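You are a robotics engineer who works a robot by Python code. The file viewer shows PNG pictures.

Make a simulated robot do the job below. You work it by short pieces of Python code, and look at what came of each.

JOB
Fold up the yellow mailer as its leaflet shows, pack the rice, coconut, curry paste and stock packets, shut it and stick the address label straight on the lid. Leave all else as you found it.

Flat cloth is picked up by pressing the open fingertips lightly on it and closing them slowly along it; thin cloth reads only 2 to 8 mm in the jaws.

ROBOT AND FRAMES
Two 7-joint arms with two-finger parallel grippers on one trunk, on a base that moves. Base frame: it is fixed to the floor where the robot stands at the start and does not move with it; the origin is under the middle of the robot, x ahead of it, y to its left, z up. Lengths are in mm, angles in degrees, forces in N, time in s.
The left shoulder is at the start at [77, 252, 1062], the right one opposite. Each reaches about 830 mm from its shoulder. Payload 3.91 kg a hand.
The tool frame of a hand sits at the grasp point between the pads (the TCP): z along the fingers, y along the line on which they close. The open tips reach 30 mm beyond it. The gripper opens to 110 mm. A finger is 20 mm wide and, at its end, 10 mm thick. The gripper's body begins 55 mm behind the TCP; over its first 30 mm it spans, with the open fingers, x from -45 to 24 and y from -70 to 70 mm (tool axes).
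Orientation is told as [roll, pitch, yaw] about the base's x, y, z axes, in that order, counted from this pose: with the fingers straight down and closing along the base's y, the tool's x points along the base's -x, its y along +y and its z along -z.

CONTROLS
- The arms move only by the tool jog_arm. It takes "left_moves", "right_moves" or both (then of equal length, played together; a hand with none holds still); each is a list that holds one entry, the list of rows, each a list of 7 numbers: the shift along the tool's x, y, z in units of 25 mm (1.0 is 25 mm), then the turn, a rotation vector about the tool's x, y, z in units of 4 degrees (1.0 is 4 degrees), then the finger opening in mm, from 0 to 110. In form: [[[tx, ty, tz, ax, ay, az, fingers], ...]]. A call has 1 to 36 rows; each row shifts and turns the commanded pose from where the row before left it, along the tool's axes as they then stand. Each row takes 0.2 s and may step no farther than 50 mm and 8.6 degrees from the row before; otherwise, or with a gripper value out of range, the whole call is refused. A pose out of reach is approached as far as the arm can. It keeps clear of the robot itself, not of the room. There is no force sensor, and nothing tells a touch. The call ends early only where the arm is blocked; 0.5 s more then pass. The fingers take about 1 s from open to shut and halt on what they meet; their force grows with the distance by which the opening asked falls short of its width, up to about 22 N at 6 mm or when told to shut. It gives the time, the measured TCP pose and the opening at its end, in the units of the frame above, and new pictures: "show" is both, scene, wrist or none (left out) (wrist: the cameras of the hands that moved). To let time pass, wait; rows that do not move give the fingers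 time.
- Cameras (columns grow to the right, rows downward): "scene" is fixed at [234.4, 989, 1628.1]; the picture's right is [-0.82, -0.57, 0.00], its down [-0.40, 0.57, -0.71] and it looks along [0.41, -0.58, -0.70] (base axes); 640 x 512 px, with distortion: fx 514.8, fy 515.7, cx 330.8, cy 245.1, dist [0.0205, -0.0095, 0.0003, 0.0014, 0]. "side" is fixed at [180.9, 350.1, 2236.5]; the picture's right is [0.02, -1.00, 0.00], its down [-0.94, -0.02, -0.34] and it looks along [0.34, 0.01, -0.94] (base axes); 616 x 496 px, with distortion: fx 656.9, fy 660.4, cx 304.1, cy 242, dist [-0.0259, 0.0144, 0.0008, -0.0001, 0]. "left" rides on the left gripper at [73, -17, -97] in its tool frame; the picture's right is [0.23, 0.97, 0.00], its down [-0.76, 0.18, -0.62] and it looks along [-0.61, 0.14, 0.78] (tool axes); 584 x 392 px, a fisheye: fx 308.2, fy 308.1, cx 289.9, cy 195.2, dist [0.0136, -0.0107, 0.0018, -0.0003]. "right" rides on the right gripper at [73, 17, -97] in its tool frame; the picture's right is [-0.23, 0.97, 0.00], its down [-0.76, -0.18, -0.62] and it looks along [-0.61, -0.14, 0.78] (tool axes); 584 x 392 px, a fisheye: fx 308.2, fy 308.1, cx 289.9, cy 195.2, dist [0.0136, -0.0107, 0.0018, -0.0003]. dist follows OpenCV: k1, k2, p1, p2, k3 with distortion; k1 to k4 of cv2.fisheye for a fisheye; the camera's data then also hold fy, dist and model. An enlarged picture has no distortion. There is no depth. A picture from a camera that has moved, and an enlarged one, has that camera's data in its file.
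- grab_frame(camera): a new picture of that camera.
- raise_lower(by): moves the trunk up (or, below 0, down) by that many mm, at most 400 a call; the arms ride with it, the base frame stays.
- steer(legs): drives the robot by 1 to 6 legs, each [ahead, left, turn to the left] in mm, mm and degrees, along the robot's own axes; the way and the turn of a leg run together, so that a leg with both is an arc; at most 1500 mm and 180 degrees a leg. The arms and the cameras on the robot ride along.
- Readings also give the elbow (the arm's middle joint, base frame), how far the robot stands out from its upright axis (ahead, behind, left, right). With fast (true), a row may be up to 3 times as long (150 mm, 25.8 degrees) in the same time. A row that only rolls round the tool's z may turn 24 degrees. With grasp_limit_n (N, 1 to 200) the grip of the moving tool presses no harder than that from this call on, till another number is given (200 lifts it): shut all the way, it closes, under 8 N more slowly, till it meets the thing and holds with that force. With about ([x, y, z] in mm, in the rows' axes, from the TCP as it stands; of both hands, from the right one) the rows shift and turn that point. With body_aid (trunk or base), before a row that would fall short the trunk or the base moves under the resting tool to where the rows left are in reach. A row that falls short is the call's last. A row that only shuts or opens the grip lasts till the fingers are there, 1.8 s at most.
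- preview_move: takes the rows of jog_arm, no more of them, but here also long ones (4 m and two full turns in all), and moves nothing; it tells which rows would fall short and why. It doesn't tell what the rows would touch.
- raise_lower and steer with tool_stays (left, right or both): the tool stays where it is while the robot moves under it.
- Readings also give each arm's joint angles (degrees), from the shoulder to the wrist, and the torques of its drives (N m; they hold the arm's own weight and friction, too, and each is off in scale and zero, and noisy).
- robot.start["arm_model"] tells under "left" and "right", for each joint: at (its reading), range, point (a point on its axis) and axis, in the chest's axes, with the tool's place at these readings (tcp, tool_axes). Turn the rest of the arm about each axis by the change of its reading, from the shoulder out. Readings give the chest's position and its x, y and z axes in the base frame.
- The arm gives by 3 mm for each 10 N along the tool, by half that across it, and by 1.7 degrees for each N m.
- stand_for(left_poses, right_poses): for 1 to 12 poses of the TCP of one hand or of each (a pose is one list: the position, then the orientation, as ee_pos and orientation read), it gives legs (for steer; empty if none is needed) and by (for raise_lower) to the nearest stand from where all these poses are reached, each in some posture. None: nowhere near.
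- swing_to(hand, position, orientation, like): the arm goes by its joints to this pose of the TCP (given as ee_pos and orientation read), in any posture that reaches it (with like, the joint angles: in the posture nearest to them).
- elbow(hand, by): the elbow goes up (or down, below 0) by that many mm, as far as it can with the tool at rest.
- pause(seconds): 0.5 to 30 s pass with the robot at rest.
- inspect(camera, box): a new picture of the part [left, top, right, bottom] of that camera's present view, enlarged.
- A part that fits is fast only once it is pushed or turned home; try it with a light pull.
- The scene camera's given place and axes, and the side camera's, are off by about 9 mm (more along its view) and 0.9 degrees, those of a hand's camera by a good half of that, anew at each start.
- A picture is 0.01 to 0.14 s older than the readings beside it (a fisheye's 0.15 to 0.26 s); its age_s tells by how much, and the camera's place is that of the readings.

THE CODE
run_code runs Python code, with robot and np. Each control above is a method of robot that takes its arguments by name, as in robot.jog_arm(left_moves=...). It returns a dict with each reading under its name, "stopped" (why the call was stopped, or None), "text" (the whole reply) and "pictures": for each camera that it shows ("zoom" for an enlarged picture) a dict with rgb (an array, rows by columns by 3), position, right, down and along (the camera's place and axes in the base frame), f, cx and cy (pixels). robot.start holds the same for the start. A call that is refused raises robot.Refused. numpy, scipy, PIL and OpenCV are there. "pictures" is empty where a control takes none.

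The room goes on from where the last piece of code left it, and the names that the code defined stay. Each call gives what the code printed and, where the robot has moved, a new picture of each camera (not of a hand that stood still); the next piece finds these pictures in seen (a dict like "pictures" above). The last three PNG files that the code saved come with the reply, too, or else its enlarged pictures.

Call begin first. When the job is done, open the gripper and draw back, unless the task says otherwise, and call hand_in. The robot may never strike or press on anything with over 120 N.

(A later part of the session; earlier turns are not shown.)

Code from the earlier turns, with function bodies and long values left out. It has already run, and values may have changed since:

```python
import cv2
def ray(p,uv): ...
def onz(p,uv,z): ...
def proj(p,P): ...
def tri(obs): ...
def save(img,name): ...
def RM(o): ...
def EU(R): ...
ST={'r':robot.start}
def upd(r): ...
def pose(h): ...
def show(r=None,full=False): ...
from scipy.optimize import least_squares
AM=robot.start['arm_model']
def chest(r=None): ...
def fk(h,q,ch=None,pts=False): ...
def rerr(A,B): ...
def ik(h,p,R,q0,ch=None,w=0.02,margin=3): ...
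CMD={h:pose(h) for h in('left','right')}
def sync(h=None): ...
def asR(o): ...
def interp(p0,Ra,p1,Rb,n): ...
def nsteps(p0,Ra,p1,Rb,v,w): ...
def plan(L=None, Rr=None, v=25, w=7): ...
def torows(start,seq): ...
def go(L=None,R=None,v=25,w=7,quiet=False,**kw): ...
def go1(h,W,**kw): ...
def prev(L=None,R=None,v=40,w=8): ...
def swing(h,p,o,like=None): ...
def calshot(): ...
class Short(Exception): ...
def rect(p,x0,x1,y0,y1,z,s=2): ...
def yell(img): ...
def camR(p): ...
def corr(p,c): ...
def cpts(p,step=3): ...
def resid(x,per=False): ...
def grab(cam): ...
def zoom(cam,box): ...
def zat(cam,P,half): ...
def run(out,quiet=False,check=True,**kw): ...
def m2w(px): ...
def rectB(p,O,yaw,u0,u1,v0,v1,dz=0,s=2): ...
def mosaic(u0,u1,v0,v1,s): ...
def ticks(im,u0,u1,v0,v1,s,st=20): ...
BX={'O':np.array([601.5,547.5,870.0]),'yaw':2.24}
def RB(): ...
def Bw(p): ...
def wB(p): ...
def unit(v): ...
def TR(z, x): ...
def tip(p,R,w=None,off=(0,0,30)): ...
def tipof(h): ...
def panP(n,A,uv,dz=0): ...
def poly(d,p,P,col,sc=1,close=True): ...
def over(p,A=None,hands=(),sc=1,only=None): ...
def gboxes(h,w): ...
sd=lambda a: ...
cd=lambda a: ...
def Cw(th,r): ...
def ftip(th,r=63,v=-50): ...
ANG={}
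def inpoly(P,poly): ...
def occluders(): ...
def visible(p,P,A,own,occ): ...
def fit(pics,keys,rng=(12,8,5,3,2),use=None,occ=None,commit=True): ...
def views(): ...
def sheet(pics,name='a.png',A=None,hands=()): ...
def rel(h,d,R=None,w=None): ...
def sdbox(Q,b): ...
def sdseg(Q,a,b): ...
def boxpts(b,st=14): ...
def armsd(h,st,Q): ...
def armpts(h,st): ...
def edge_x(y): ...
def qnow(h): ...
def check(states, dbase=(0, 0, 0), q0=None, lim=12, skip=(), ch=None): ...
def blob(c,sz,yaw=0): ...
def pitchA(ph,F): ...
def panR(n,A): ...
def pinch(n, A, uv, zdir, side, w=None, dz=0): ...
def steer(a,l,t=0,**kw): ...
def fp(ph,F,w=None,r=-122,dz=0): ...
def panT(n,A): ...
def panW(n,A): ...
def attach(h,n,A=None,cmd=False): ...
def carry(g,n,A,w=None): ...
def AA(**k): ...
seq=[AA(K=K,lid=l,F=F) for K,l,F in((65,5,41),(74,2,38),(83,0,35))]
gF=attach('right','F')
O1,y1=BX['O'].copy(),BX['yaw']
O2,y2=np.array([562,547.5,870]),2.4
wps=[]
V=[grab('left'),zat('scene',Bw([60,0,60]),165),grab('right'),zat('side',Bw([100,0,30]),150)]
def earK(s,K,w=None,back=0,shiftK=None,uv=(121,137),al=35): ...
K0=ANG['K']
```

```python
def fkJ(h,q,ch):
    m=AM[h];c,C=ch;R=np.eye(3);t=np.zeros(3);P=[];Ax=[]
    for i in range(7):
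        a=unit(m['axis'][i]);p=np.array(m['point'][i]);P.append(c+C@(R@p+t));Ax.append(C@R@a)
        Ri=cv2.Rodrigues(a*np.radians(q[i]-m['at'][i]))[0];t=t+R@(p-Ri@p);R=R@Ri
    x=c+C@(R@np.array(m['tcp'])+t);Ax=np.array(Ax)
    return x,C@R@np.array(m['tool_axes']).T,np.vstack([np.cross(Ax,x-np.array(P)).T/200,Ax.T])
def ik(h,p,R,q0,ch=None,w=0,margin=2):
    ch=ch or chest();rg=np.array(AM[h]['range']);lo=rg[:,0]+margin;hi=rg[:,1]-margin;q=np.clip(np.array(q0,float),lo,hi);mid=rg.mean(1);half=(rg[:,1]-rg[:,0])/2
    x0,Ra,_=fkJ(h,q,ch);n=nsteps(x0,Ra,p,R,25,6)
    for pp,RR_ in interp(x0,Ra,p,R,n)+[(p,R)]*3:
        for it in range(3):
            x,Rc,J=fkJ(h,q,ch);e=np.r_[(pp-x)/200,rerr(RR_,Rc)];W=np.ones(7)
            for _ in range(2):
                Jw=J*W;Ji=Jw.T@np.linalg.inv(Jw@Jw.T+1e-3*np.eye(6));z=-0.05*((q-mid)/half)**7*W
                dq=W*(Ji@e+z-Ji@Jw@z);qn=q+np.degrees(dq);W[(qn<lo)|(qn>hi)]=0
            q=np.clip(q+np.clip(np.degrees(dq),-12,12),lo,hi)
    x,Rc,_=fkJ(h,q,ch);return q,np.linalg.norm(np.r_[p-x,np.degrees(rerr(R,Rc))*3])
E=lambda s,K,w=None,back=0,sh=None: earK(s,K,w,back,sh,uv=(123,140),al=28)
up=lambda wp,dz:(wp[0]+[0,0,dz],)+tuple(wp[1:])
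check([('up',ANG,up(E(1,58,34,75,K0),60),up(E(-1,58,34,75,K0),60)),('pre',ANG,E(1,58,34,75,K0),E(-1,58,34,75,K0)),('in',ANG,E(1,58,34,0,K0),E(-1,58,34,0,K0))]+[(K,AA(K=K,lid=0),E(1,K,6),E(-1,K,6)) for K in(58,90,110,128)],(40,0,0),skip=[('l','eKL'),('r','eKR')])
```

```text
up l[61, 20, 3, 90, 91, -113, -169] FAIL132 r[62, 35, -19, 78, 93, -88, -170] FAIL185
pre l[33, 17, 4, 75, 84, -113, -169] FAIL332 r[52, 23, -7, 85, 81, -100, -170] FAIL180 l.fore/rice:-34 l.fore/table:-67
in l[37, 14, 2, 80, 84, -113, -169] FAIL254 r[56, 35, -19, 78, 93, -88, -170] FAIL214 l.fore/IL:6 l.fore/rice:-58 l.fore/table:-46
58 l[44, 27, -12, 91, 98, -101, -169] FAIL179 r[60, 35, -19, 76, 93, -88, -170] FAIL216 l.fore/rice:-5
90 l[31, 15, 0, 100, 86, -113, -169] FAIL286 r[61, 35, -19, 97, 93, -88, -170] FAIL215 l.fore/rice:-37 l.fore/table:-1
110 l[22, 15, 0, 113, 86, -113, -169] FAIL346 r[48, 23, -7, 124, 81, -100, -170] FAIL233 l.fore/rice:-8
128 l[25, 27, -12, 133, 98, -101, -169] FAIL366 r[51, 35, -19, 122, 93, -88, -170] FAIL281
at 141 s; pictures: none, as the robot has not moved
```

```python
def ikls(h,p,R,q0,ch=None,w=0.01,margin=6):
    rg=np.array(AM[h]['range']);lo=rg[:,0]+margin;hi=rg[:,1]-margin;ch=ch or chest()
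    q0=np.clip(q0,lo+.01,hi-.01)
    def f(q):
        a,B,_=fkJ(h,q,ch);return np.r_[a-p,np.degrees(rerr(B,R))*3,w*(q-q0)]
    s=least_squares(f,q0,bounds=(lo,hi),max_nfev=40);return s.x,np.linalg.norm(s.fun[:6])
def postures(h,wps,dbase=(0,0,0),top=4):
    c,C=chest();ch=(c+np.array(dbase,float),C);rg=np.array(AM[h]['range']);res=[]
    for s in([110,30,-90,80],[85,30,-55,80],[130,30,-125,80]):
        for wr in([90,-70,0],[-90,70,0],[0,70,0],[0,-70,0],[90,-70,120],[90,-70,-120],[-90,70,120],[-90,70,-120]):
            q,e=ikls(h,wps[0][0],asR(wps[0][1]),np.array(s+wr,float),ch)
            if e>1 or any(np.abs(q-r[1]).max()<20 for r in res): continue
            q0=q.copy();worst=0;mg=999
            for wp in wps:
                q,e=ik(h,wp[0],asR(wp[1]),q,ch);worst=max(worst,e);mg=min(mg,(q-rg[:,0]).min(),(rg[:,1]-q).min())
            res.append((mg-worst*5,q0,q,worst,mg,fk(h,q0,ch,True)[2][3]))
    res.sort(key=lambda r:-r[0])
    for r in res[:top]: print(h,np.round(r[1]).astype(int),'->',np.round(r[2]).astype(int),'err %.1f margin %.0f'%(r[3],r[4]),'elbow',np.round(r[5]))
    return [r[1] for r in res]
seqE=lambda s:[up(E(s,58,34,75,K0),60),E(s,58,34,75,K0),E(s,58,34,0,K0)]+[E(s,K,6) for K in(58,75,90,110,128)]
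QL=postures('left',seqE(1),(40,0,0),6);QR=postures('right',seqE(-1),(40,0,0),6)
```

```text
left [ 112   42 -114   58   -9   82  -73] -> [  77   64  -83  109  -38   21 -123] err 0.0 margin 32 elbow [ 447.  998. 1174.]
left [101  44 -91  58 -25  85 -65] -> [  71   63  -75  109  -46   23 -117] err 0.0 margin 30 elbow [ 438. 1004. 1137.]
left [ 91  43 -69  58 140 -89 123] -> [ 46  56 -42 109 110 -36  79] err 0.0 margin 24 elbow [ 433.  999. 1100.]
left [ 86  41 -59  58 -46  92 -55] -> [  54   59  -52  109  -63   31 -105] err 0.0 margin 23 elbow [ 431.  994. 1083.]
left [ 80  37 -43  58 122 -97 130] -> [ 39  50 -31 109 102 -44  83] err 0.0 margin 18 elbow [ 430.  979. 1057.]
left [102  44 -92  58 155 -85 115] -> [ 51  58 -48 109 114 -33  77] err 0.0 margin 14 elbow [ 438. 1004. 1137.]
right [ 110   33 -114   47   -8   89  -74] -> [  80   59  -83  104  -38   26 -124] err 0.0 margin 24 elbow [ 473.  129. 1165.]
right [103  35 -93  47 -24  91 -67] -> [  74   58  -76  104  -46   28 -118] err 0.0 margin 23 elbow [ 467.  124. 1136.]
right [100  35 -86  47 151 -92 115] -> [ 53  52 -47 104 112 -41  76] err 0.0 margin 18 elbow [ 465.  124. 1127.]
right [ 90  32 -59  47 -50  98 -58] -> [  57   54  -53  104  -63   37 -106] err 0.0 margin 17 elbow [ 460.  133. 1088.]
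right [ 90  32 -59  47 130 -98 122] -> [ 48  48 -39 104 107 -45  79] err 0.0 margin 16 elbow [ 460.  134. 1088.]
at 141 s; pictures: none, as the robot has not moved
```

```python
go(L=([600,830,1130],None,34),R=([560,270,1130],[0,0,60],34))
steer(40,0)
swing('left',[640,830,1130],EU(E(1,80)[1]),QL[1]);swing('right',[640,270,1130],EU(E(-1,80)[1]),QR[1])
go(L=up(E(1,58,34,75,K0),60),R=up(E(-1,58,34,75,K0),60))
go(L=E(1,58,34,75,K0),R=E(-1,58,34,75,K0),v=15)
V=[grab('left'),zat('scene',Bw([60,0,60]),165),grab('right'),zat('side',Bw([100,0,30]),150)]
fit(V,['x','y','yaw','K','lid','F']);sheet(V);show(full=True)
```

```text
left at [ 599.8  829.1 1130.3] [ -7.9 -41.7 -80.5] w 33.6 err [-0.2 -0.9  0.3] [-0.1  0.2 -0.1] q [ 130   61 -102   89  137  -77  -59]
right at [ 562.4  269.7 1128.5] [ 0.2  0.2 60.1] w 34.5 err [ 2.4 -0.3 -1.5] [-0.1  0.3  0.1] q [ 138   51 -102  104  108  -95   -9]
base [129.6, 540.1, -0.1] stopped None
left swung [639.4, 829.9, 1129.4] [20.9, 60.6, 110.4] [110.  64. -83.  85. -31.  77. -65.]
right swung [639.8, 269.0, 1129.8] [-20.3, 60.3, -105.7] [112.  61. -86.  83. -30.  79. -67.]
left at [697.4 786.1 999. ] [ 52.9  48.6 137.1] w 33.6 err [ 0.7 -1.6 -2. ] [ 0.  -0.2  0.2] q [100  44 -89  58 -26  85 -64]
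right at [712.9 323.  999. ] [ -53.1   48.5 -133. ] w 34.5 err [-1.4  0.4 -2. ] [ 0.  -0.  -0.2] q [100  34 -90  46 -27  91 -67]
left at [698.5 788.  941.3] [ 52.9  48.6 137.1] w 33.6 err [1.8 0.3 0.3] [ 0.  -0.2  0.2] q [ 93  40 -88  50 -27  86 -71]
right at [715.4 321.8 941.1] [ -53.1   48.5 -133. ] w 34.5 err [ 1.1 -0.8  0.1] [ 0.  -0.  -0.2] q [ 95  29 -91  35 -26  94 -74]
fit {'x': 565.5, 'y': 549.9, 'yaw': 2.1, 'K': 42.7, 'lid': -3.2, 'F': 49.3} n [211, 402, 209, 306] med 0.42
t 159.1 stopped None
  left [698.5, 788.0, 941.3] [52.9, 48.6, 137.1] w 33.6 q [93.4, 39.6, -88.5, 49.7, -27.4, 85.9, -70.9] elb [445.0, 983.1, 1102.6]
  right [715.4, 321.8, 941.1] [-53.1, 48.5, -133.0] w 34.5 q [95.3, 29.2, -91.4, 35.3, -26.3, 93.6, -74.4] elb [471.9, 152.3, 1105.2]
  base [129.6, 540.1, -0.1] chest [160.6, 541.7, 1195.8] [0.3604, -0.0011, 0.9328] trunk [-446.0, 68.0] out [691.0, 280.0, 512.0, 473.0]
at 159 s; pictures: scene, right, left, side, a.png
```

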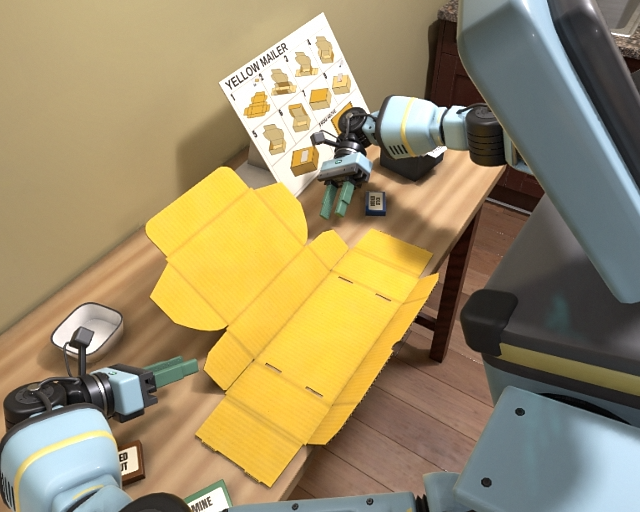

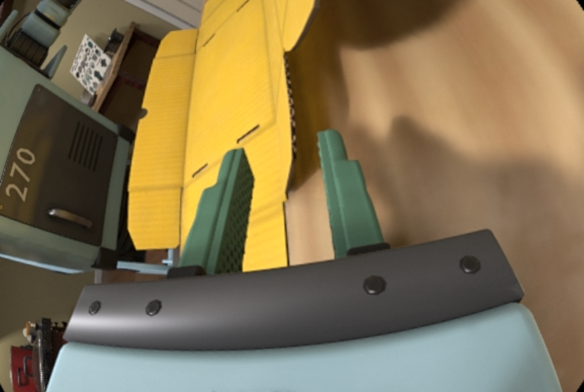

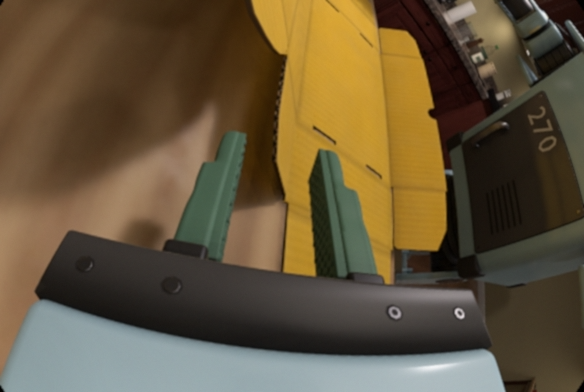

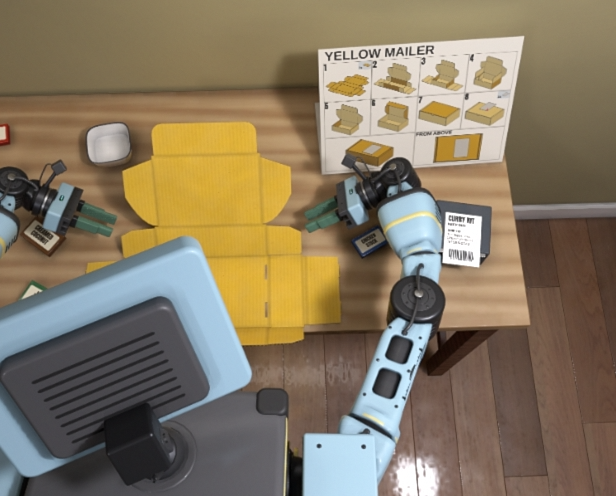

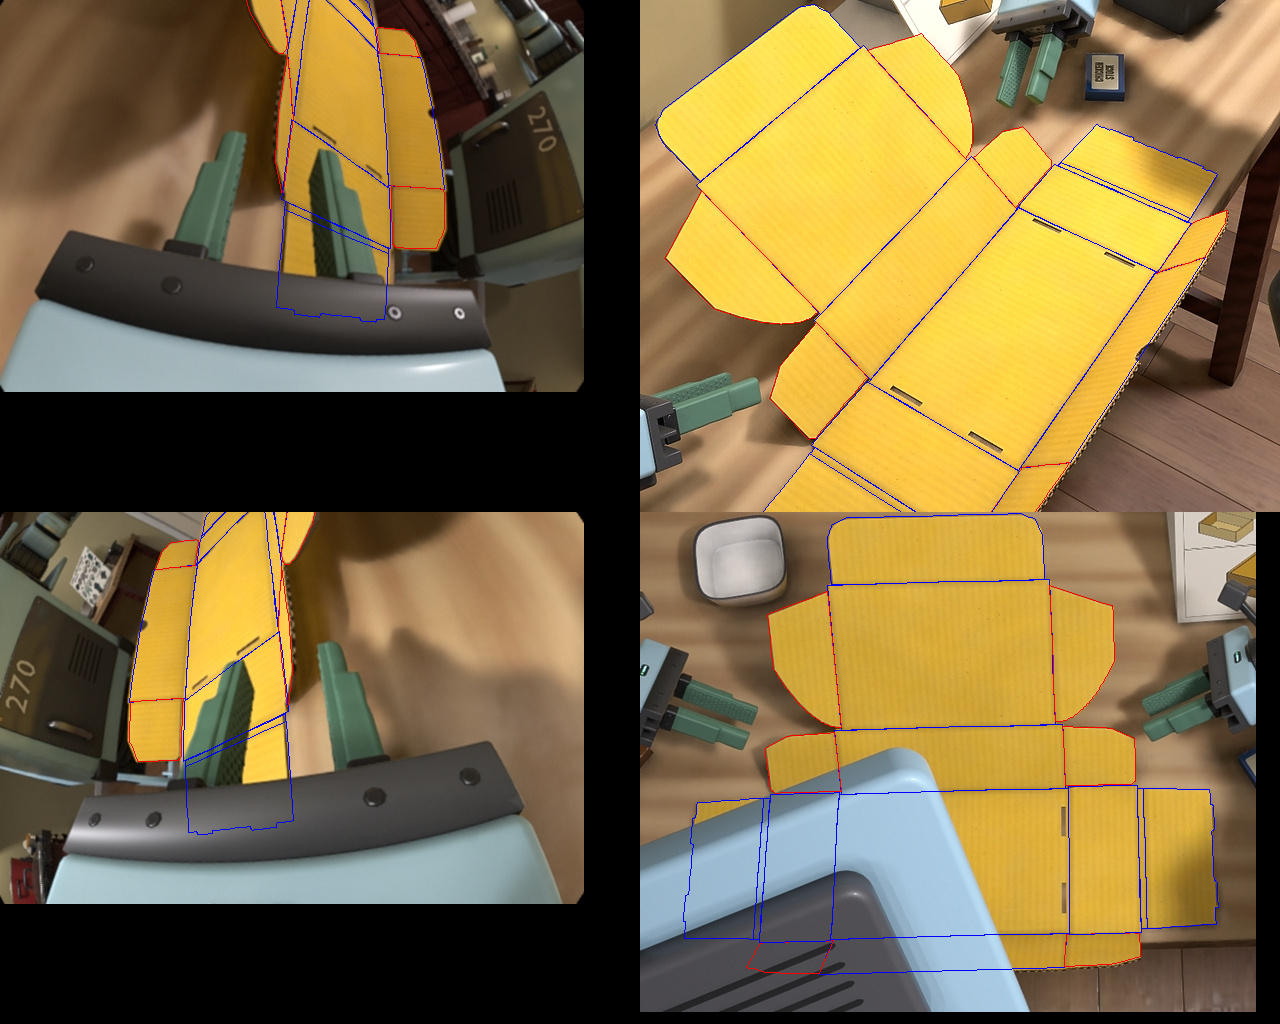

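```python
go(L=E(1,58,34,0,K0),R=E(-1,58,34,0,K0),v=10)
go(L=E(1,58,12,0,52),R=E(-1,58,12,0,52),v=3)
go(L=E(1,58,0),R=E(-1,58,0),v=3)
go(L=(None,None,0),R=(None,None,0))
Ks=list(range(62,96,4))+[95]
go(L=[E(1,K) for K in Ks],R=[E(-1,K) for K in Ks],w=4.1)
ANG['K']=92;ANG['lid']=0
def V4(z=60): return [grab('left'),zat('scene',Bw([30,0,z+20]),165),grab('right'),zat('side',Bw([60,0,z]),150)]
V=V4();fit(V,['x','y','yaw','K','lid','F']);sheet(V);print(ST['r']['left_joint torques'],ST['r']['right_joint torques'])
```

```text
left at [681.6 721.3 911.1] [ 52.9  48.5 137.2] w 33.6 err [ 1.5  0.5 -0. ] [ 0.1 -0.1  0.3] q [ 90  38 -88  59 -29  75 -68]
right at [693.  389.5 911.3] [ -53.3   48.5 -132.9] w 34.5 err [0.5 1.5 0.2] [0.1 0.1 0. ] q [ 92  30 -91  50 -28  80 -71]
left at [672.7 720.2 917.9] [ 52.9  48.5 137.2] w 11.7 err [-1.3 -0.4  1.2] [ 0.1 -0.1  0.3] q [ 90  40 -88  63 -29  73 -67]
right at [687.8 387.7 916.9] [ -53.3   48.5 -133. ] w 11.6 err [ 1.5 -0.1  0.2] [ 0.1  0.1 -0.1] q [ 92  32 -91  54 -28  79 -70]
left at [670.  720.7 922.9] [ 53.8  48.7 137.7] w 2.5 err [0.8 0.3 2.9] [-0.5  0.2  0.1] q [ 90  41 -88  65 -29  73 -66]
right at [681.5 387.5 919.8] [ -53.3   48.4 -133.1] w 2.5 err [-0.1 -0.1 -0.2] [ 0.   0.2 -0.2] q [ 92  33 -91  56 -28  78 -69]
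left at [670.  720.7 923. ] [ 53.8  48.7 137.7] w 2.5 err [0.8 0.3 3. ] [-0.5  0.2  0.1] q [ 90  41 -88  65 -29  73 -66]
right at [681.6 387.5 919.8] [ -53.3   48.4 -133.1] w 2.5 err [ 0.  -0.1 -0.2] [ 0.   0.2 -0.2] q [ 92  33 -91  56 -28  78 -69]
left at [631.1 719.  933.1] [-10.2  61.9  83.1] w 2.5 err [-2.6 -0.1  4.5] [-0.3  0.2 -0. ] q [ 86  56 -84  94 -41  45 -87]
right at [645.3 386.  929.2] [  9.9  61.5 -79. ] w 2.5 err [-0.8 -0.3  0.6] [-0.2  0.3  0.1] q [ 89  50 -86  88 -39  49 -89]
fit {'x': 565.6, 'y': 551.1, 'yaw': 2.5, 'K': 95.7, 'lid': -3.2, 'F': 47.5} n [172, 338, 113, 258] med 0.71
[8.75, 4.53, 6.48, -1.05, -0.87, -0.62, -0.21] [13.26, 2.65, 11.73, 1.91, 0.01, -0.35, -0.1]
at 166 s; pictures: scene, right, left, side, a.png
```

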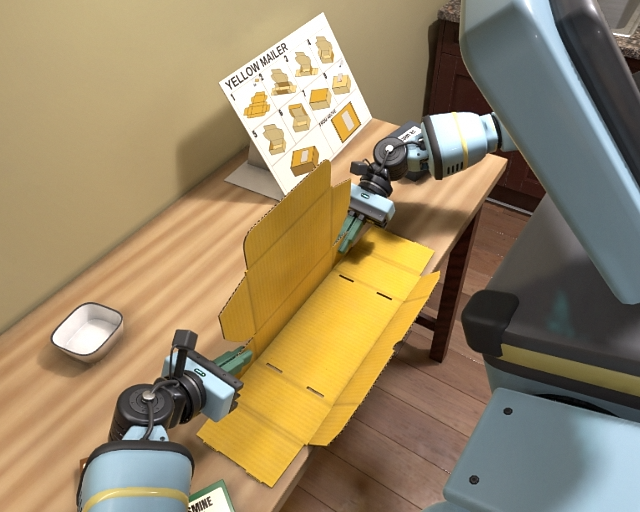

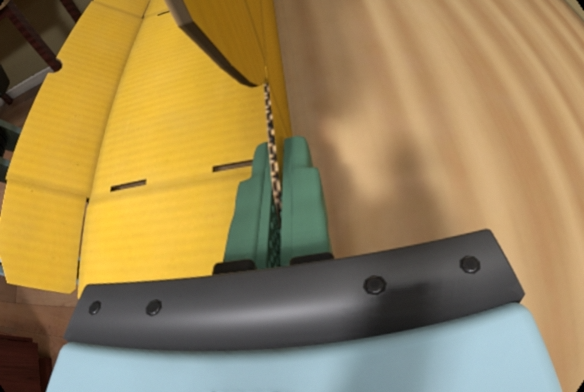

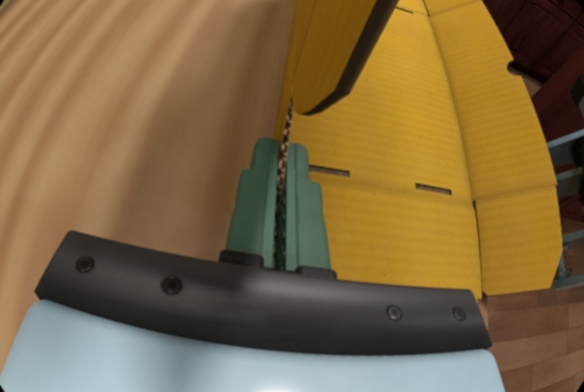

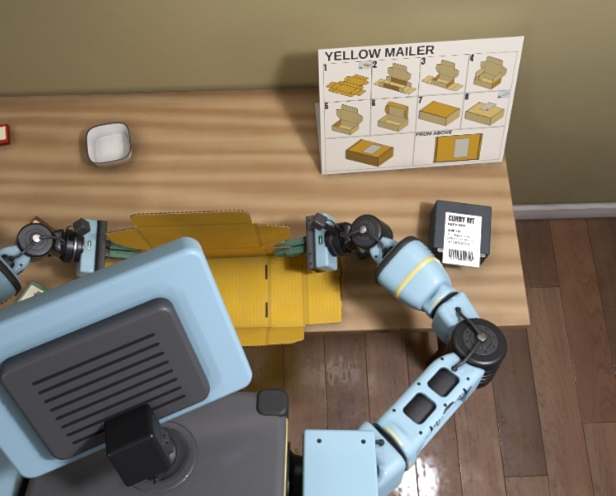

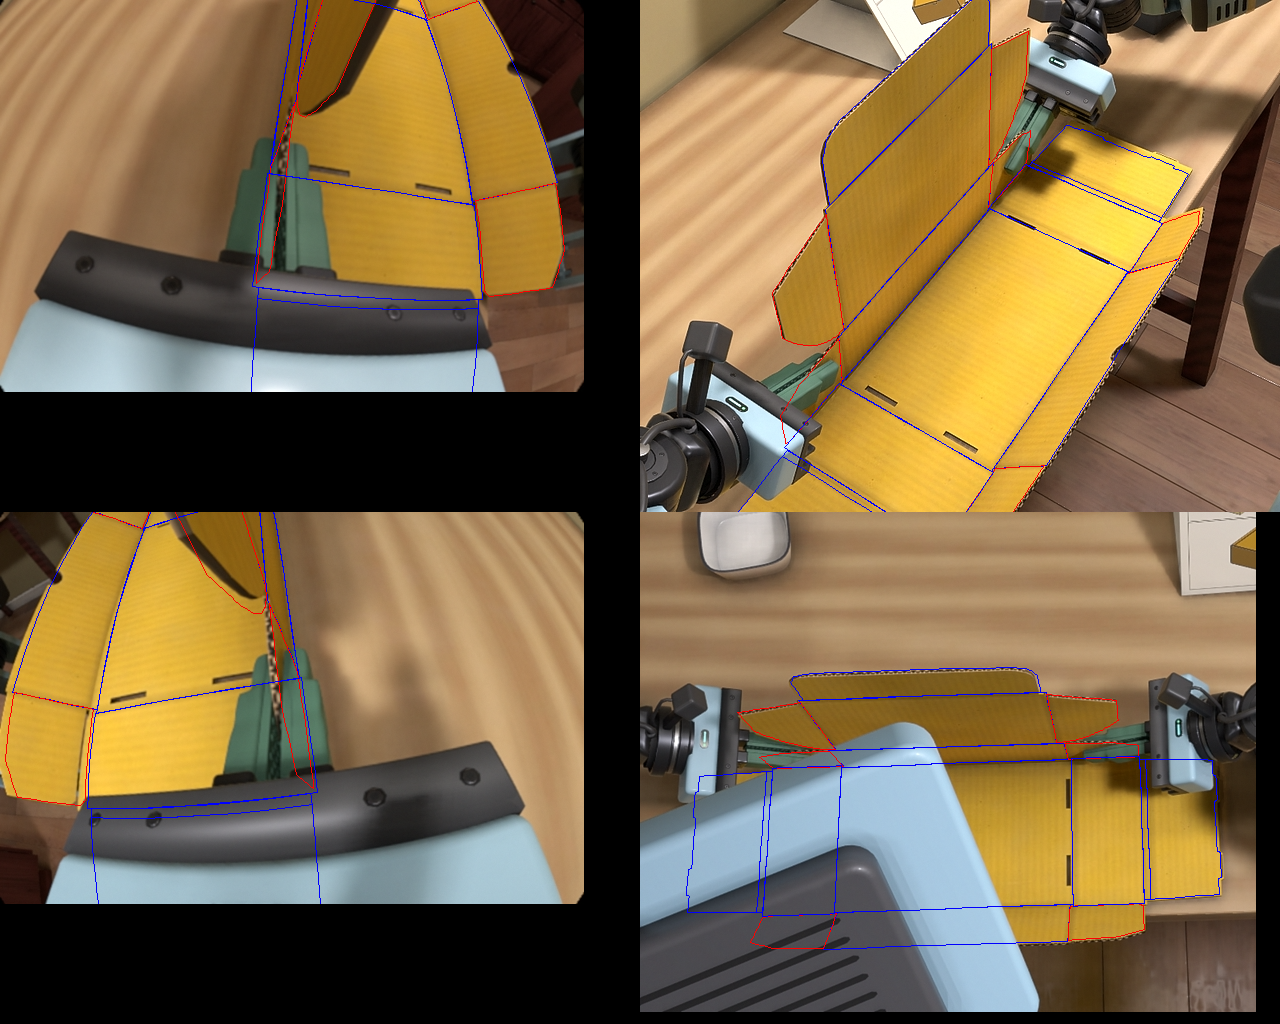

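```python
def E2(s,K,w=None,back=0): return earK(s,K,w,back,None,uv=(123+(3.0 if s>0 else -2.5),140),al=28)
go(L=E2(1,95),R=E2(-1,95),v=2)
Ks=list(range(99,126,4))+[126]
go(L=[E2(1,K) for K in Ks],R=[E2(-1,K) for K in Ks],w=4.1)
ANG['K']=124
V=V4();fit(V,['x','y','yaw','K','lid','F','dz'],commit=False);sheet(V);print(ST['r']['left_joint torques'],ST['r']['right_joint torques'])
```

```text
left at [633.  720.1 932.1] [-10.4  61.5  83.3] w 2.1 err [ 0.6 -0.6  0.5] [ 0.1  0.1 -0.1] q [ 86  56 -84  95 -41  44 -86]
right at [648.2 387.8 927.7] [ 10.4  62.  -78.2] w 2.5 err [ 0.6 -0.3  1.6] [0.4 0.2 0.1] q [ 88  49 -86  87 -39  50 -90]
left at [602.2 719.1 922.2] [-56.8  45.5  45.1] w 2.1 err [ 0.1 -0.3  2. ] [0.2 0.1 0.2] q [  73   64  -78  109  -46   23 -114]
right at [619.8 386.4 916.8] [ 57.2  45.6 -39.4] w 2.5 err [-0.2 -0.5  1. ] [ 0.  -0.   0.2] q [  76   57  -78  102  -43   30 -118]
fit {'x': 567.4, 'y': 552.6, 'yaw': 1.8, 'K': 126.7, 'lid': -5.1, 'F': 46.2, 'dz': 1.3} n [96, 269, 99, 174] med 0.36
[9.36, 4.22, 7.58, 2.91, -0.07, -0.07, -0.01] [12.46, 3.31, 11.84, 3.9, 0.08, -0.22, 0.03]
at 169 s; pictures: scene, right, left, side, a.png
```

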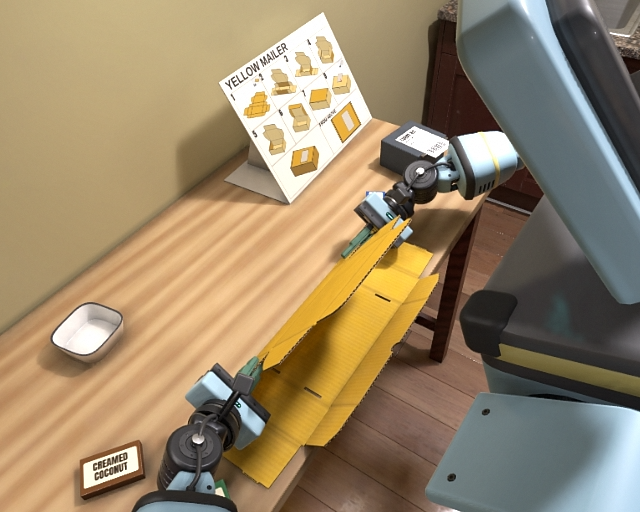

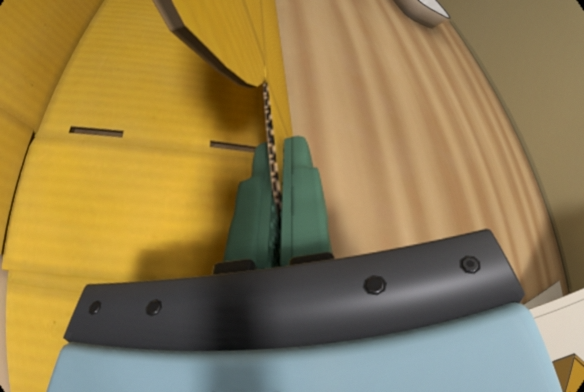

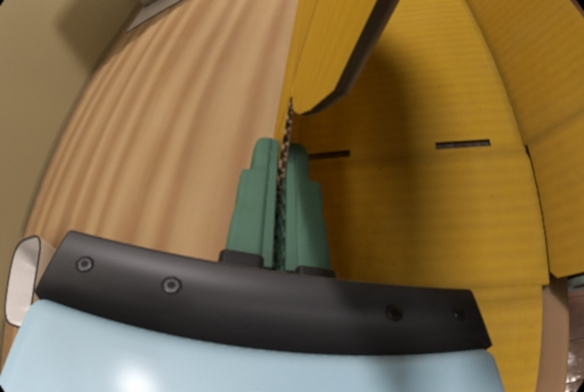

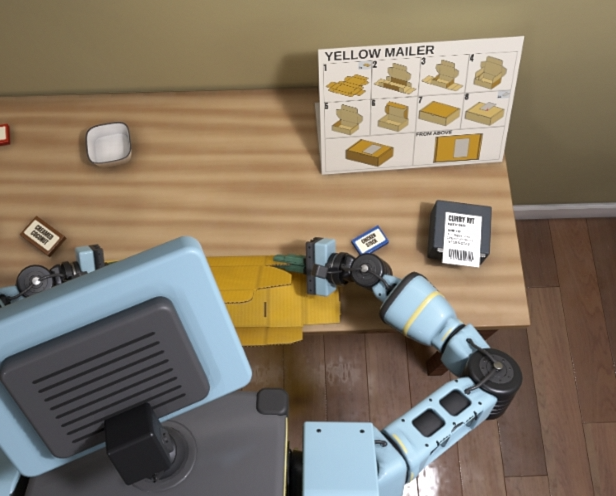

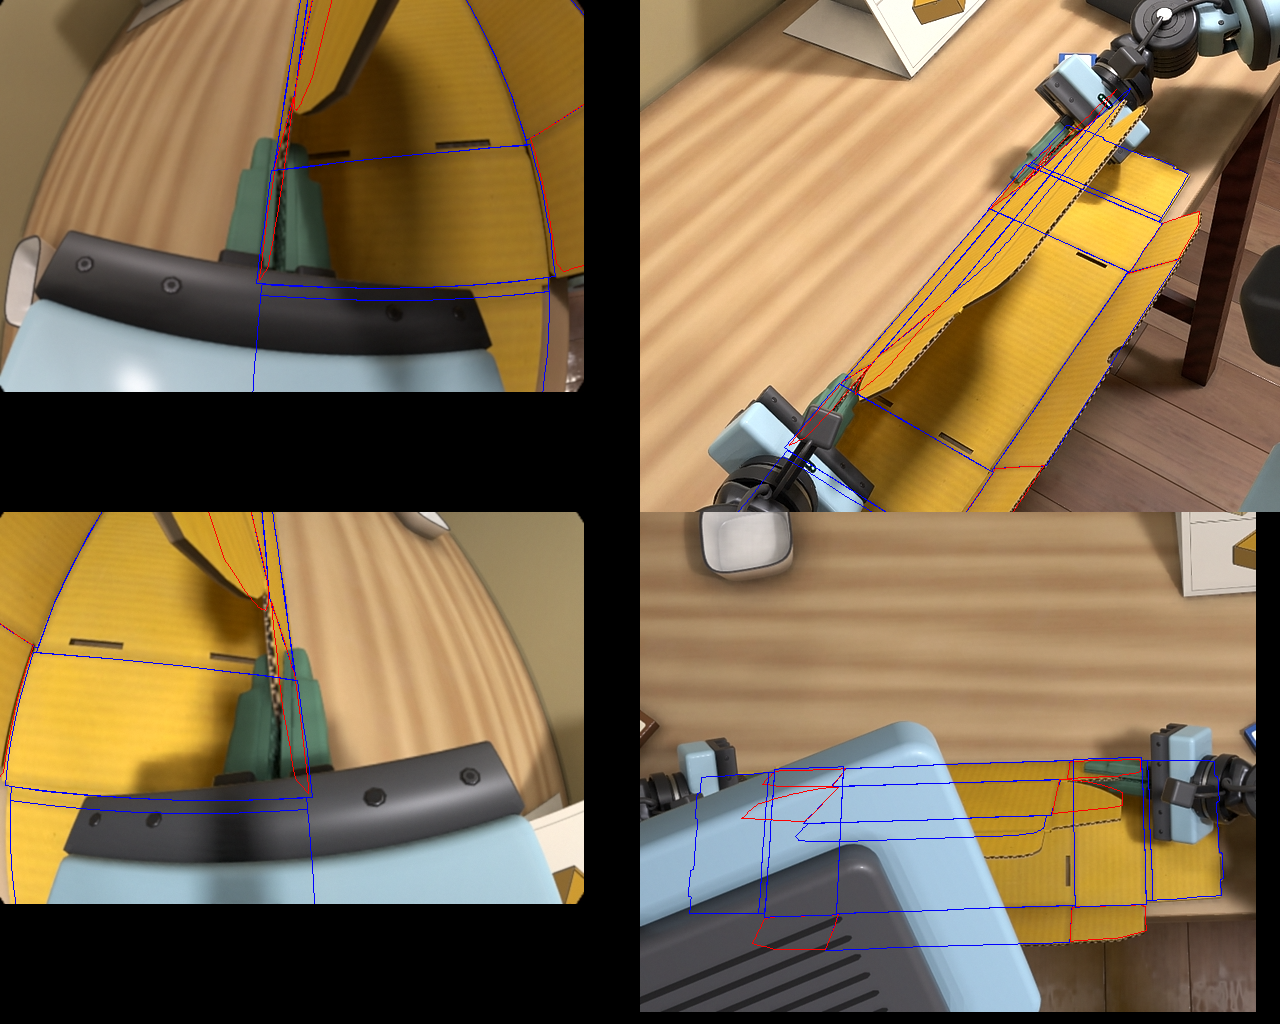

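```python
Ks=list(range(120,89,-6))
go(L=[E2(1,K) for K in Ks],R=[E2(-1,K) for K in Ks],w=6.1)
go(L=(None,None,30),R=(None,None,30));robot.pause(seconds=2)
ANG['K']=90;ANG['lid']=0
V=V4();fit(V,['x','y','yaw','K','lid','F','eKL','eKR']);sheet(V)
```

```text
left at [638.5 721.1 934.4] [-0.3 62.  92.3] w 2.1 err [0.8 0.1 2.6] [ 0.  -0.1  0. ] q [ 89  55 -87  92 -38  47 -84]
right at [654.2 388.6 927. ] [ -0.   62.3 -87.4] w 2.5 err [1.8 0.3 0.7] [0.3 0.  0.1] q [ 90  48 -88  84 -36  52 -88]
left at [637.2 718.1 931.7] [-0.4 62.  92.2] w 30.5 err [-0.5 -2.9 -0.1] [ 0.  -0.2  0. ] q [ 89  55 -87  92 -38  47 -84]
right at [653.  389.7 926.4] [  0.1  62.3 -87.4] w 30.5 err [0.6 1.4 0.1] [ 0.3 -0.  -0. ] q [ 90  48 -88  84 -37  52 -88]
fit {'x': 565.8, 'y': 551.2, 'yaw': 2.5, 'K': 83.4, 'lid': 12.2, 'F': 47.7, 'eKL': -7.9, 'eKR': -11.8} n [153, 287, 141, 185] med 0.53
at 173 s; pictures: scene, right, left, side, a.png
```

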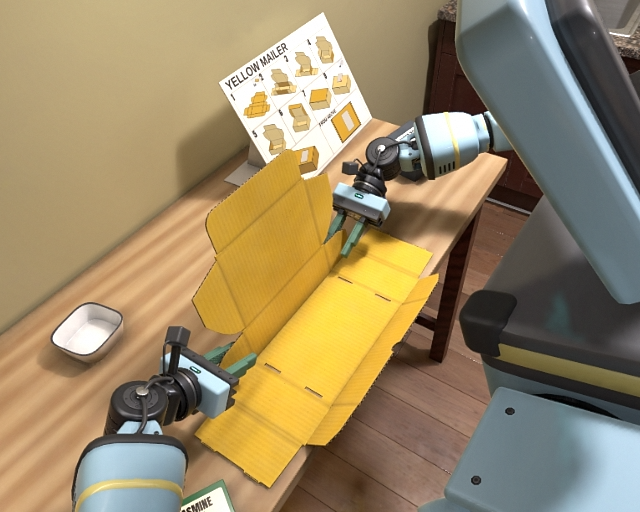

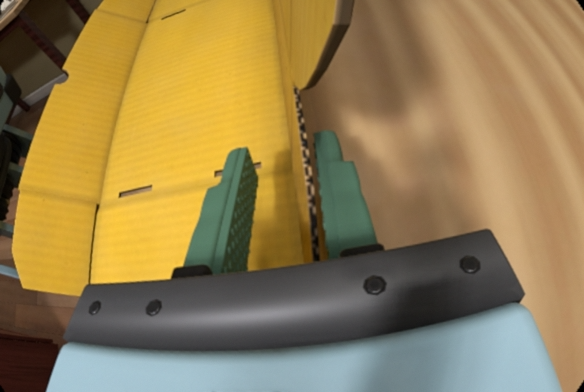

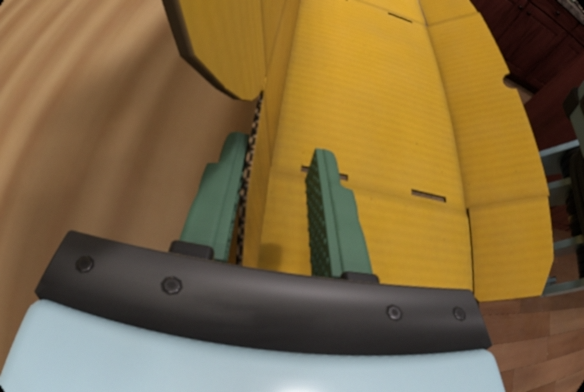

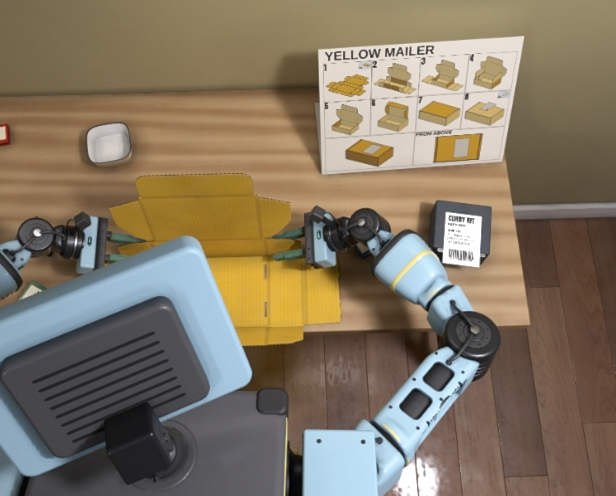

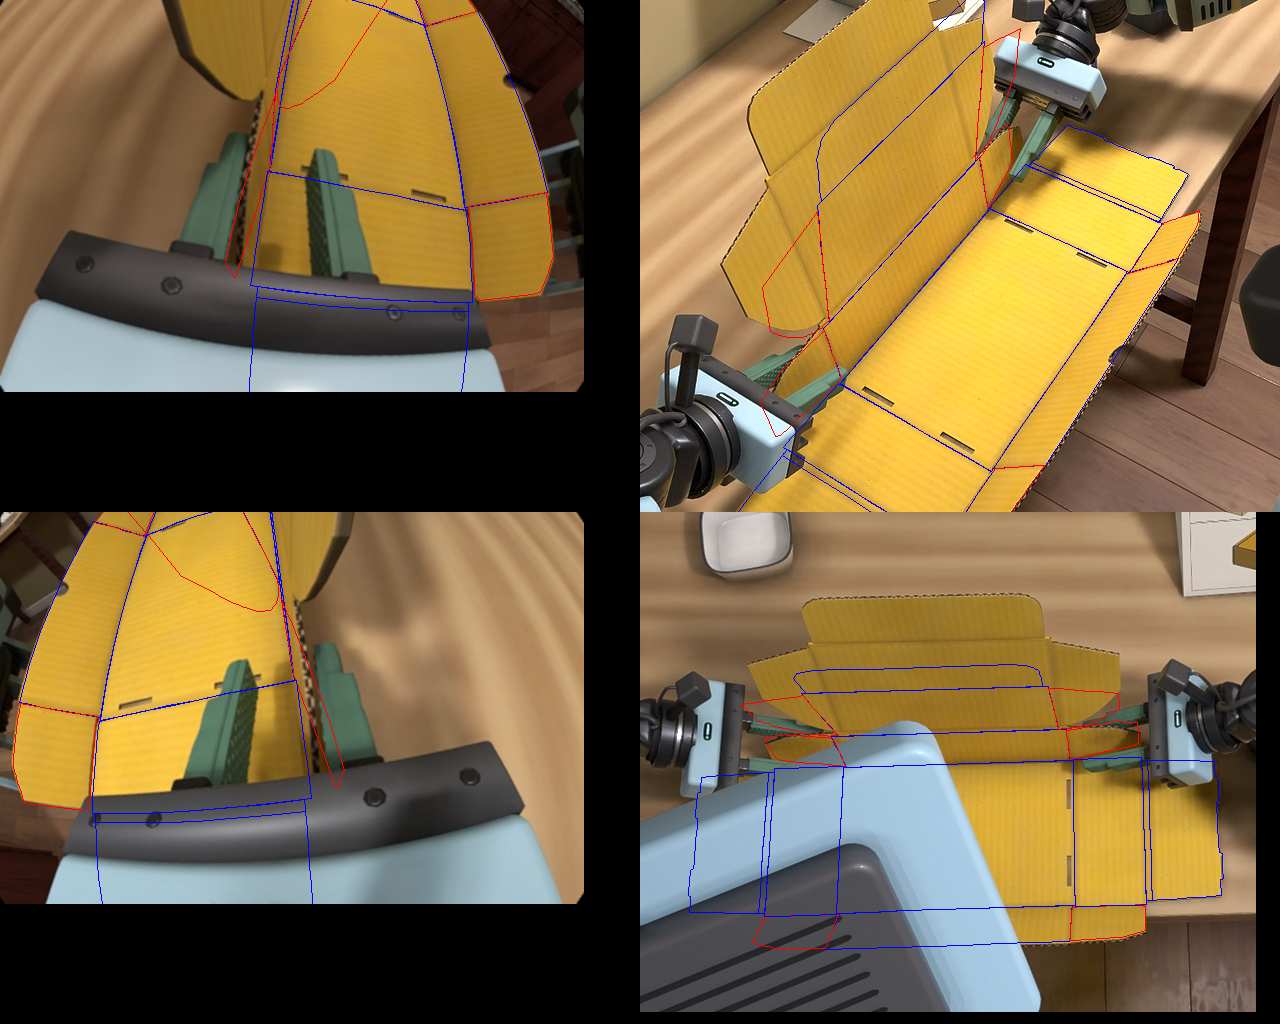

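```python
go(L=E2(1,76,50),R=E2(-1,76,50),w=3);robot.pause(seconds=2)
ANG.update({'K':73,'lid':-1,'eKL':0,'eKR':0})
V=V4();fit(V,['x','y','yaw','K','lid','F']);sheet(V)
```

```text
left at [659.3 719.5 928.3] [ 29.2  60.5 110.1] w 50.2 err [ 0.4 -1.8 -0.1] [ 0.2  0.  -0.2] q [ 90  44 -87  72 -32  69 -82]
right at [675.8 391.7 924.2] [ -29.8   61.9 -102. ] w 50.3 err [1.1 1.6 1.8] [ 0.3 -0.1  0.2] q [ 92  33 -88  56 -31  80 -89]
fit {'x': 565.8, 'y': 550.9, 'yaw': 2.1, 'K': 79.5, 'lid': -1.4, 'F': 48.1} n [147, 383, 139, 301] med 0.47
at 178 s; pictures: scene, right, left, side, a.png
```

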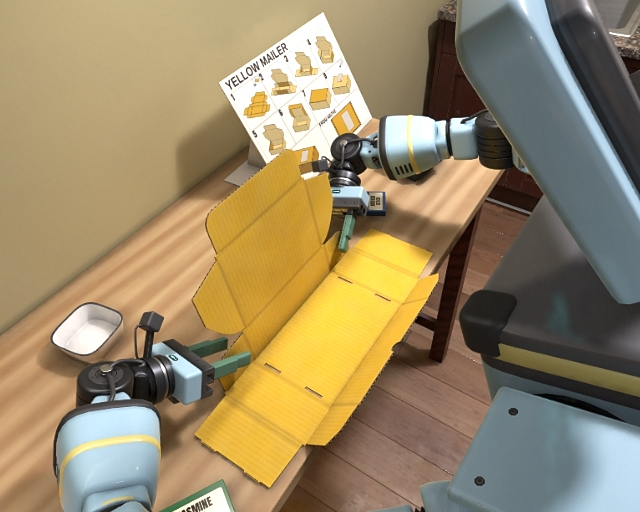

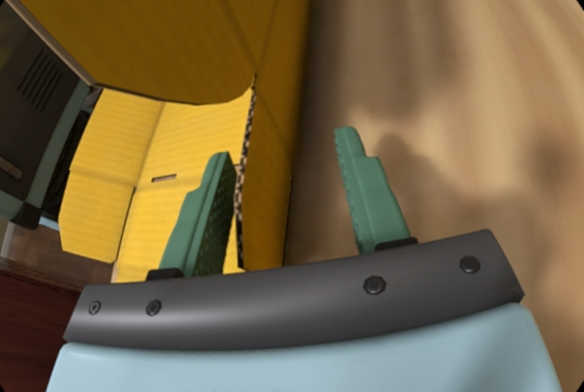

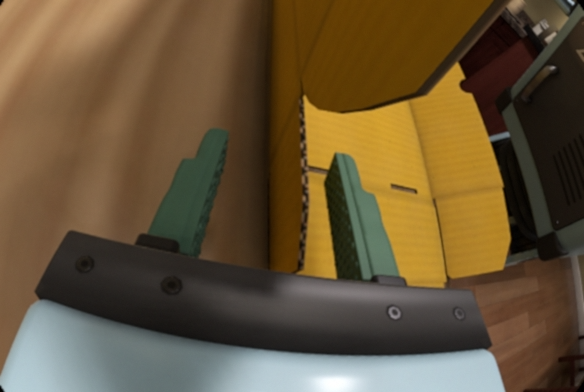

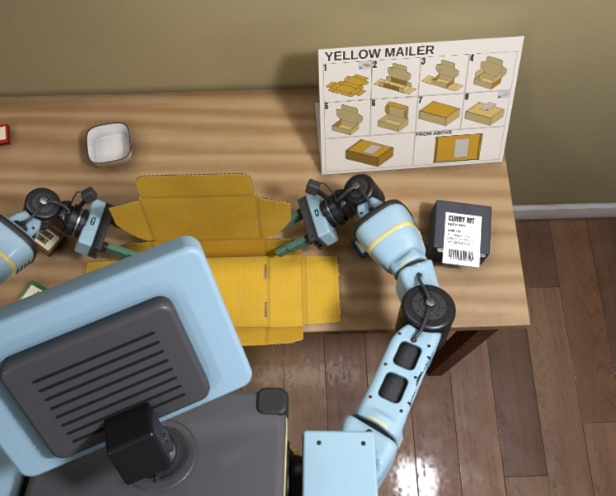

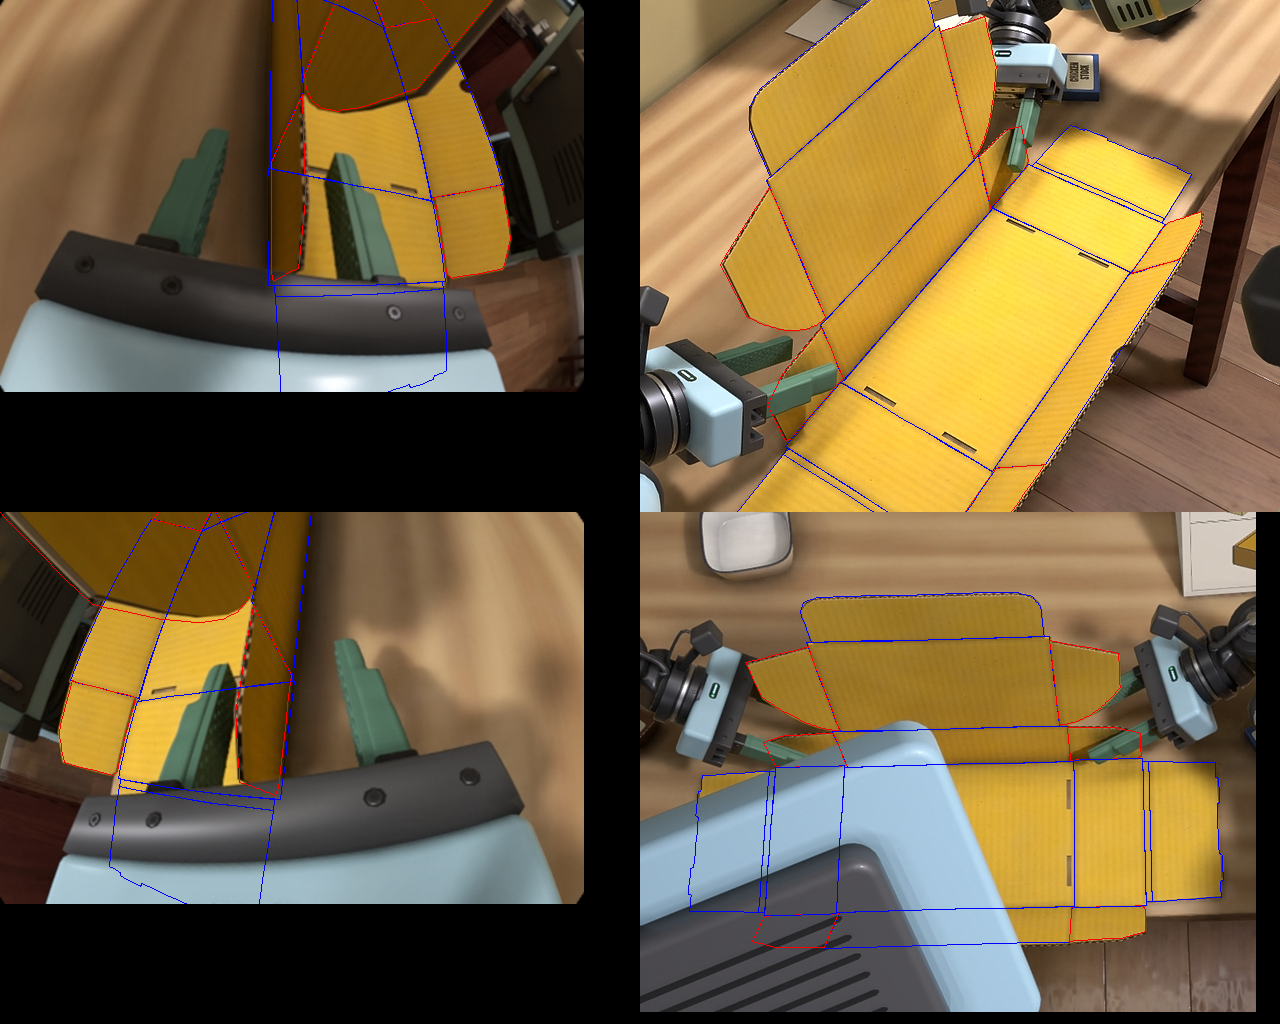

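```python
def EK(s,K,w=None,e=0,back=0,uv=(133,143),al=28):
    n='eK'+('L' if s>0 else 'R');A={'K':K,n:e};zd=np.array([-sd(al),-s*cd(al),0])
    return pinch(n,A,np.array([uv[0],s*uv[1]])-zd[:2]*back,zd,(1,0,0),w)
eb=lambda K:-np.clip((K-105)/34*15,0,15)
K0=79.5
check([(K,AA(K=K,lid=0,eKL=eb(K),eKR=eb(K)),EK(1,K,3,eb(K)),EK(-1,K,3,eb(K))) for K in(80,100,120,130,140)],skip=[('l','eKL'),('r','eKR')])
go(L=EK(1,K0,30),R=EK(-1,K0,30),v=6,w=3)
go(L=EK(1,K0,8),R=EK(-1,K0,8),quiet=True)
go(L=(None,None,0),R=(None,None,0))
Ks=list(range(83,140,4))
go(L=[EK(1,K,None,eb(K)) for K in Ks],R=[EK(-1,K,None,eb(K)) for K in Ks],w=5)
ANG.update({'K':139,'lid':4,'eKL':-15,'eKR':-15})
V=V4();fit(V,['x','y','yaw','K','lid','F'],commit=False);sheet(V)
Ks=list(range(133,88,-5))+[89]
go(L=[EK(1,K,None,eb(K)) for K in Ks],R=[EK(-1,K,None,eb(K)) for K in Ks],w=6.1)
go(L=(None,None,36),R=(None,None,36));robot.pause(seconds=2)
ANG.update({'K':88,'lid':0,'eKL':0,'eKR':0})
V=V4();fit(V,['x','y','yaw','K','lid','F']);sheet(V,'b.png')
```

```text
80 l[91, 51, -87, 84, -36, 56, -78] r[93, 45, -88, 78, -35, 60, -80]
100 l[86, 59, -84, 98, -42, 41, -90] r[88, 53, -85, 93, -41, 45, -92]
120 l[80, 62, -80, 104, -48, 35, -107] r[83, 56, -81, 99, -47, 40, -109]
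130 l[78, 63, -78, 107, -52, 33, -114] r[81, 57, -79, 102, -51, 37, -116]
140 l[76, 64, -78, 110, -58, 29, -120] r[78, 58, -78, 105, -56, 34, -123]
left at [651.8 721.  936.9] [ 21.8  60.2 111.2] w 30.3 err [ 0.5 -2.6 -0.8] [-0.   0.1 -0.1] q [ 91  51 -87  84 -35  56 -77]
right at [663.8 384.5 937.6] [ -21.3   60.4 -106.4] w 29.9 err [ 0.  -0.4 -0.1] [ 0.1 -0.2  0.2] q [ 93  44 -88  77 -34  61 -80]
left at [651.6 721.1 936.9] [ 22.1  60.1 111.5] w 2.3 err [ 0.3 -2.5 -0.8] [ 0.   0.3 -0. ] q [ 91  51 -87  84 -35  56 -77]
right at [664.  384.6 937.5] [ -21.4   60.3 -106.7] w 2.6 err [ 0.2 -0.3 -0.2] [ 0.  -0.1 -0. ] q [ 93  44 -88  77 -34  61 -79]
left at [596.6 718.4 924.4] [-56.4  29.2  33.7] w 2.3 err [ 0.2 -1.5 -0.7] [0.1 0.1 0.2] q [  79   64  -80  110  -56   29 -120]
right at [609.2 385.2 925.6] [ 56.6  29.4 -29.2] w 2.5 err [0.4 0.7 0.5] [ 0.1  0.2 -0. ] q [  82   58  -82  105  -53   34 -124]
fit {'x': 566.2, 'y': 551.2, 'yaw': 2.2, 'K': 137.8, 'lid': 0.6, 'F': 46.5} n [76, 262, 75, 179] med 0.33
left at [639.2 721.7 939.1] [ 2.4 62.  94.4] w 2.3 err [-1.  -1.5  0.3] [-0.   0.1  0.2] q [ 89  55 -86  91 -39  49 -83]
right at [654.6 384.5 939.9] [ -2.   62.1 -89.5] w 2.5 err [1.9 0.  1.1] [ 0.1 -0.1  0.2] q [ 91  48 -87  84 -37  54 -86]
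left at [641.2 720.9 938.5] [ 2.4 62.  94.4] w 36.3 err [ 1.  -2.3 -0.3] [-0.   0.1  0.2] q [ 89  54 -86  91 -39  49 -82]
right at [654.9 385.8 939.3] [ -2.1  62.2 -89.6] w 36.2 err [2.2 1.3 0.5] [ 0.2 -0.   0.1] q [ 91  48 -87  84 -37  53 -85]
fit {'x': 566.4, 'y': 550.3, 'yaw': 2.2, 'K': 89.7, 'lid': -1.0, 'F': 47.7} n [214, 360, 196, 270] med 0.6
at 189 s; pictures: scene, right, left, side, a.png, b.png
```

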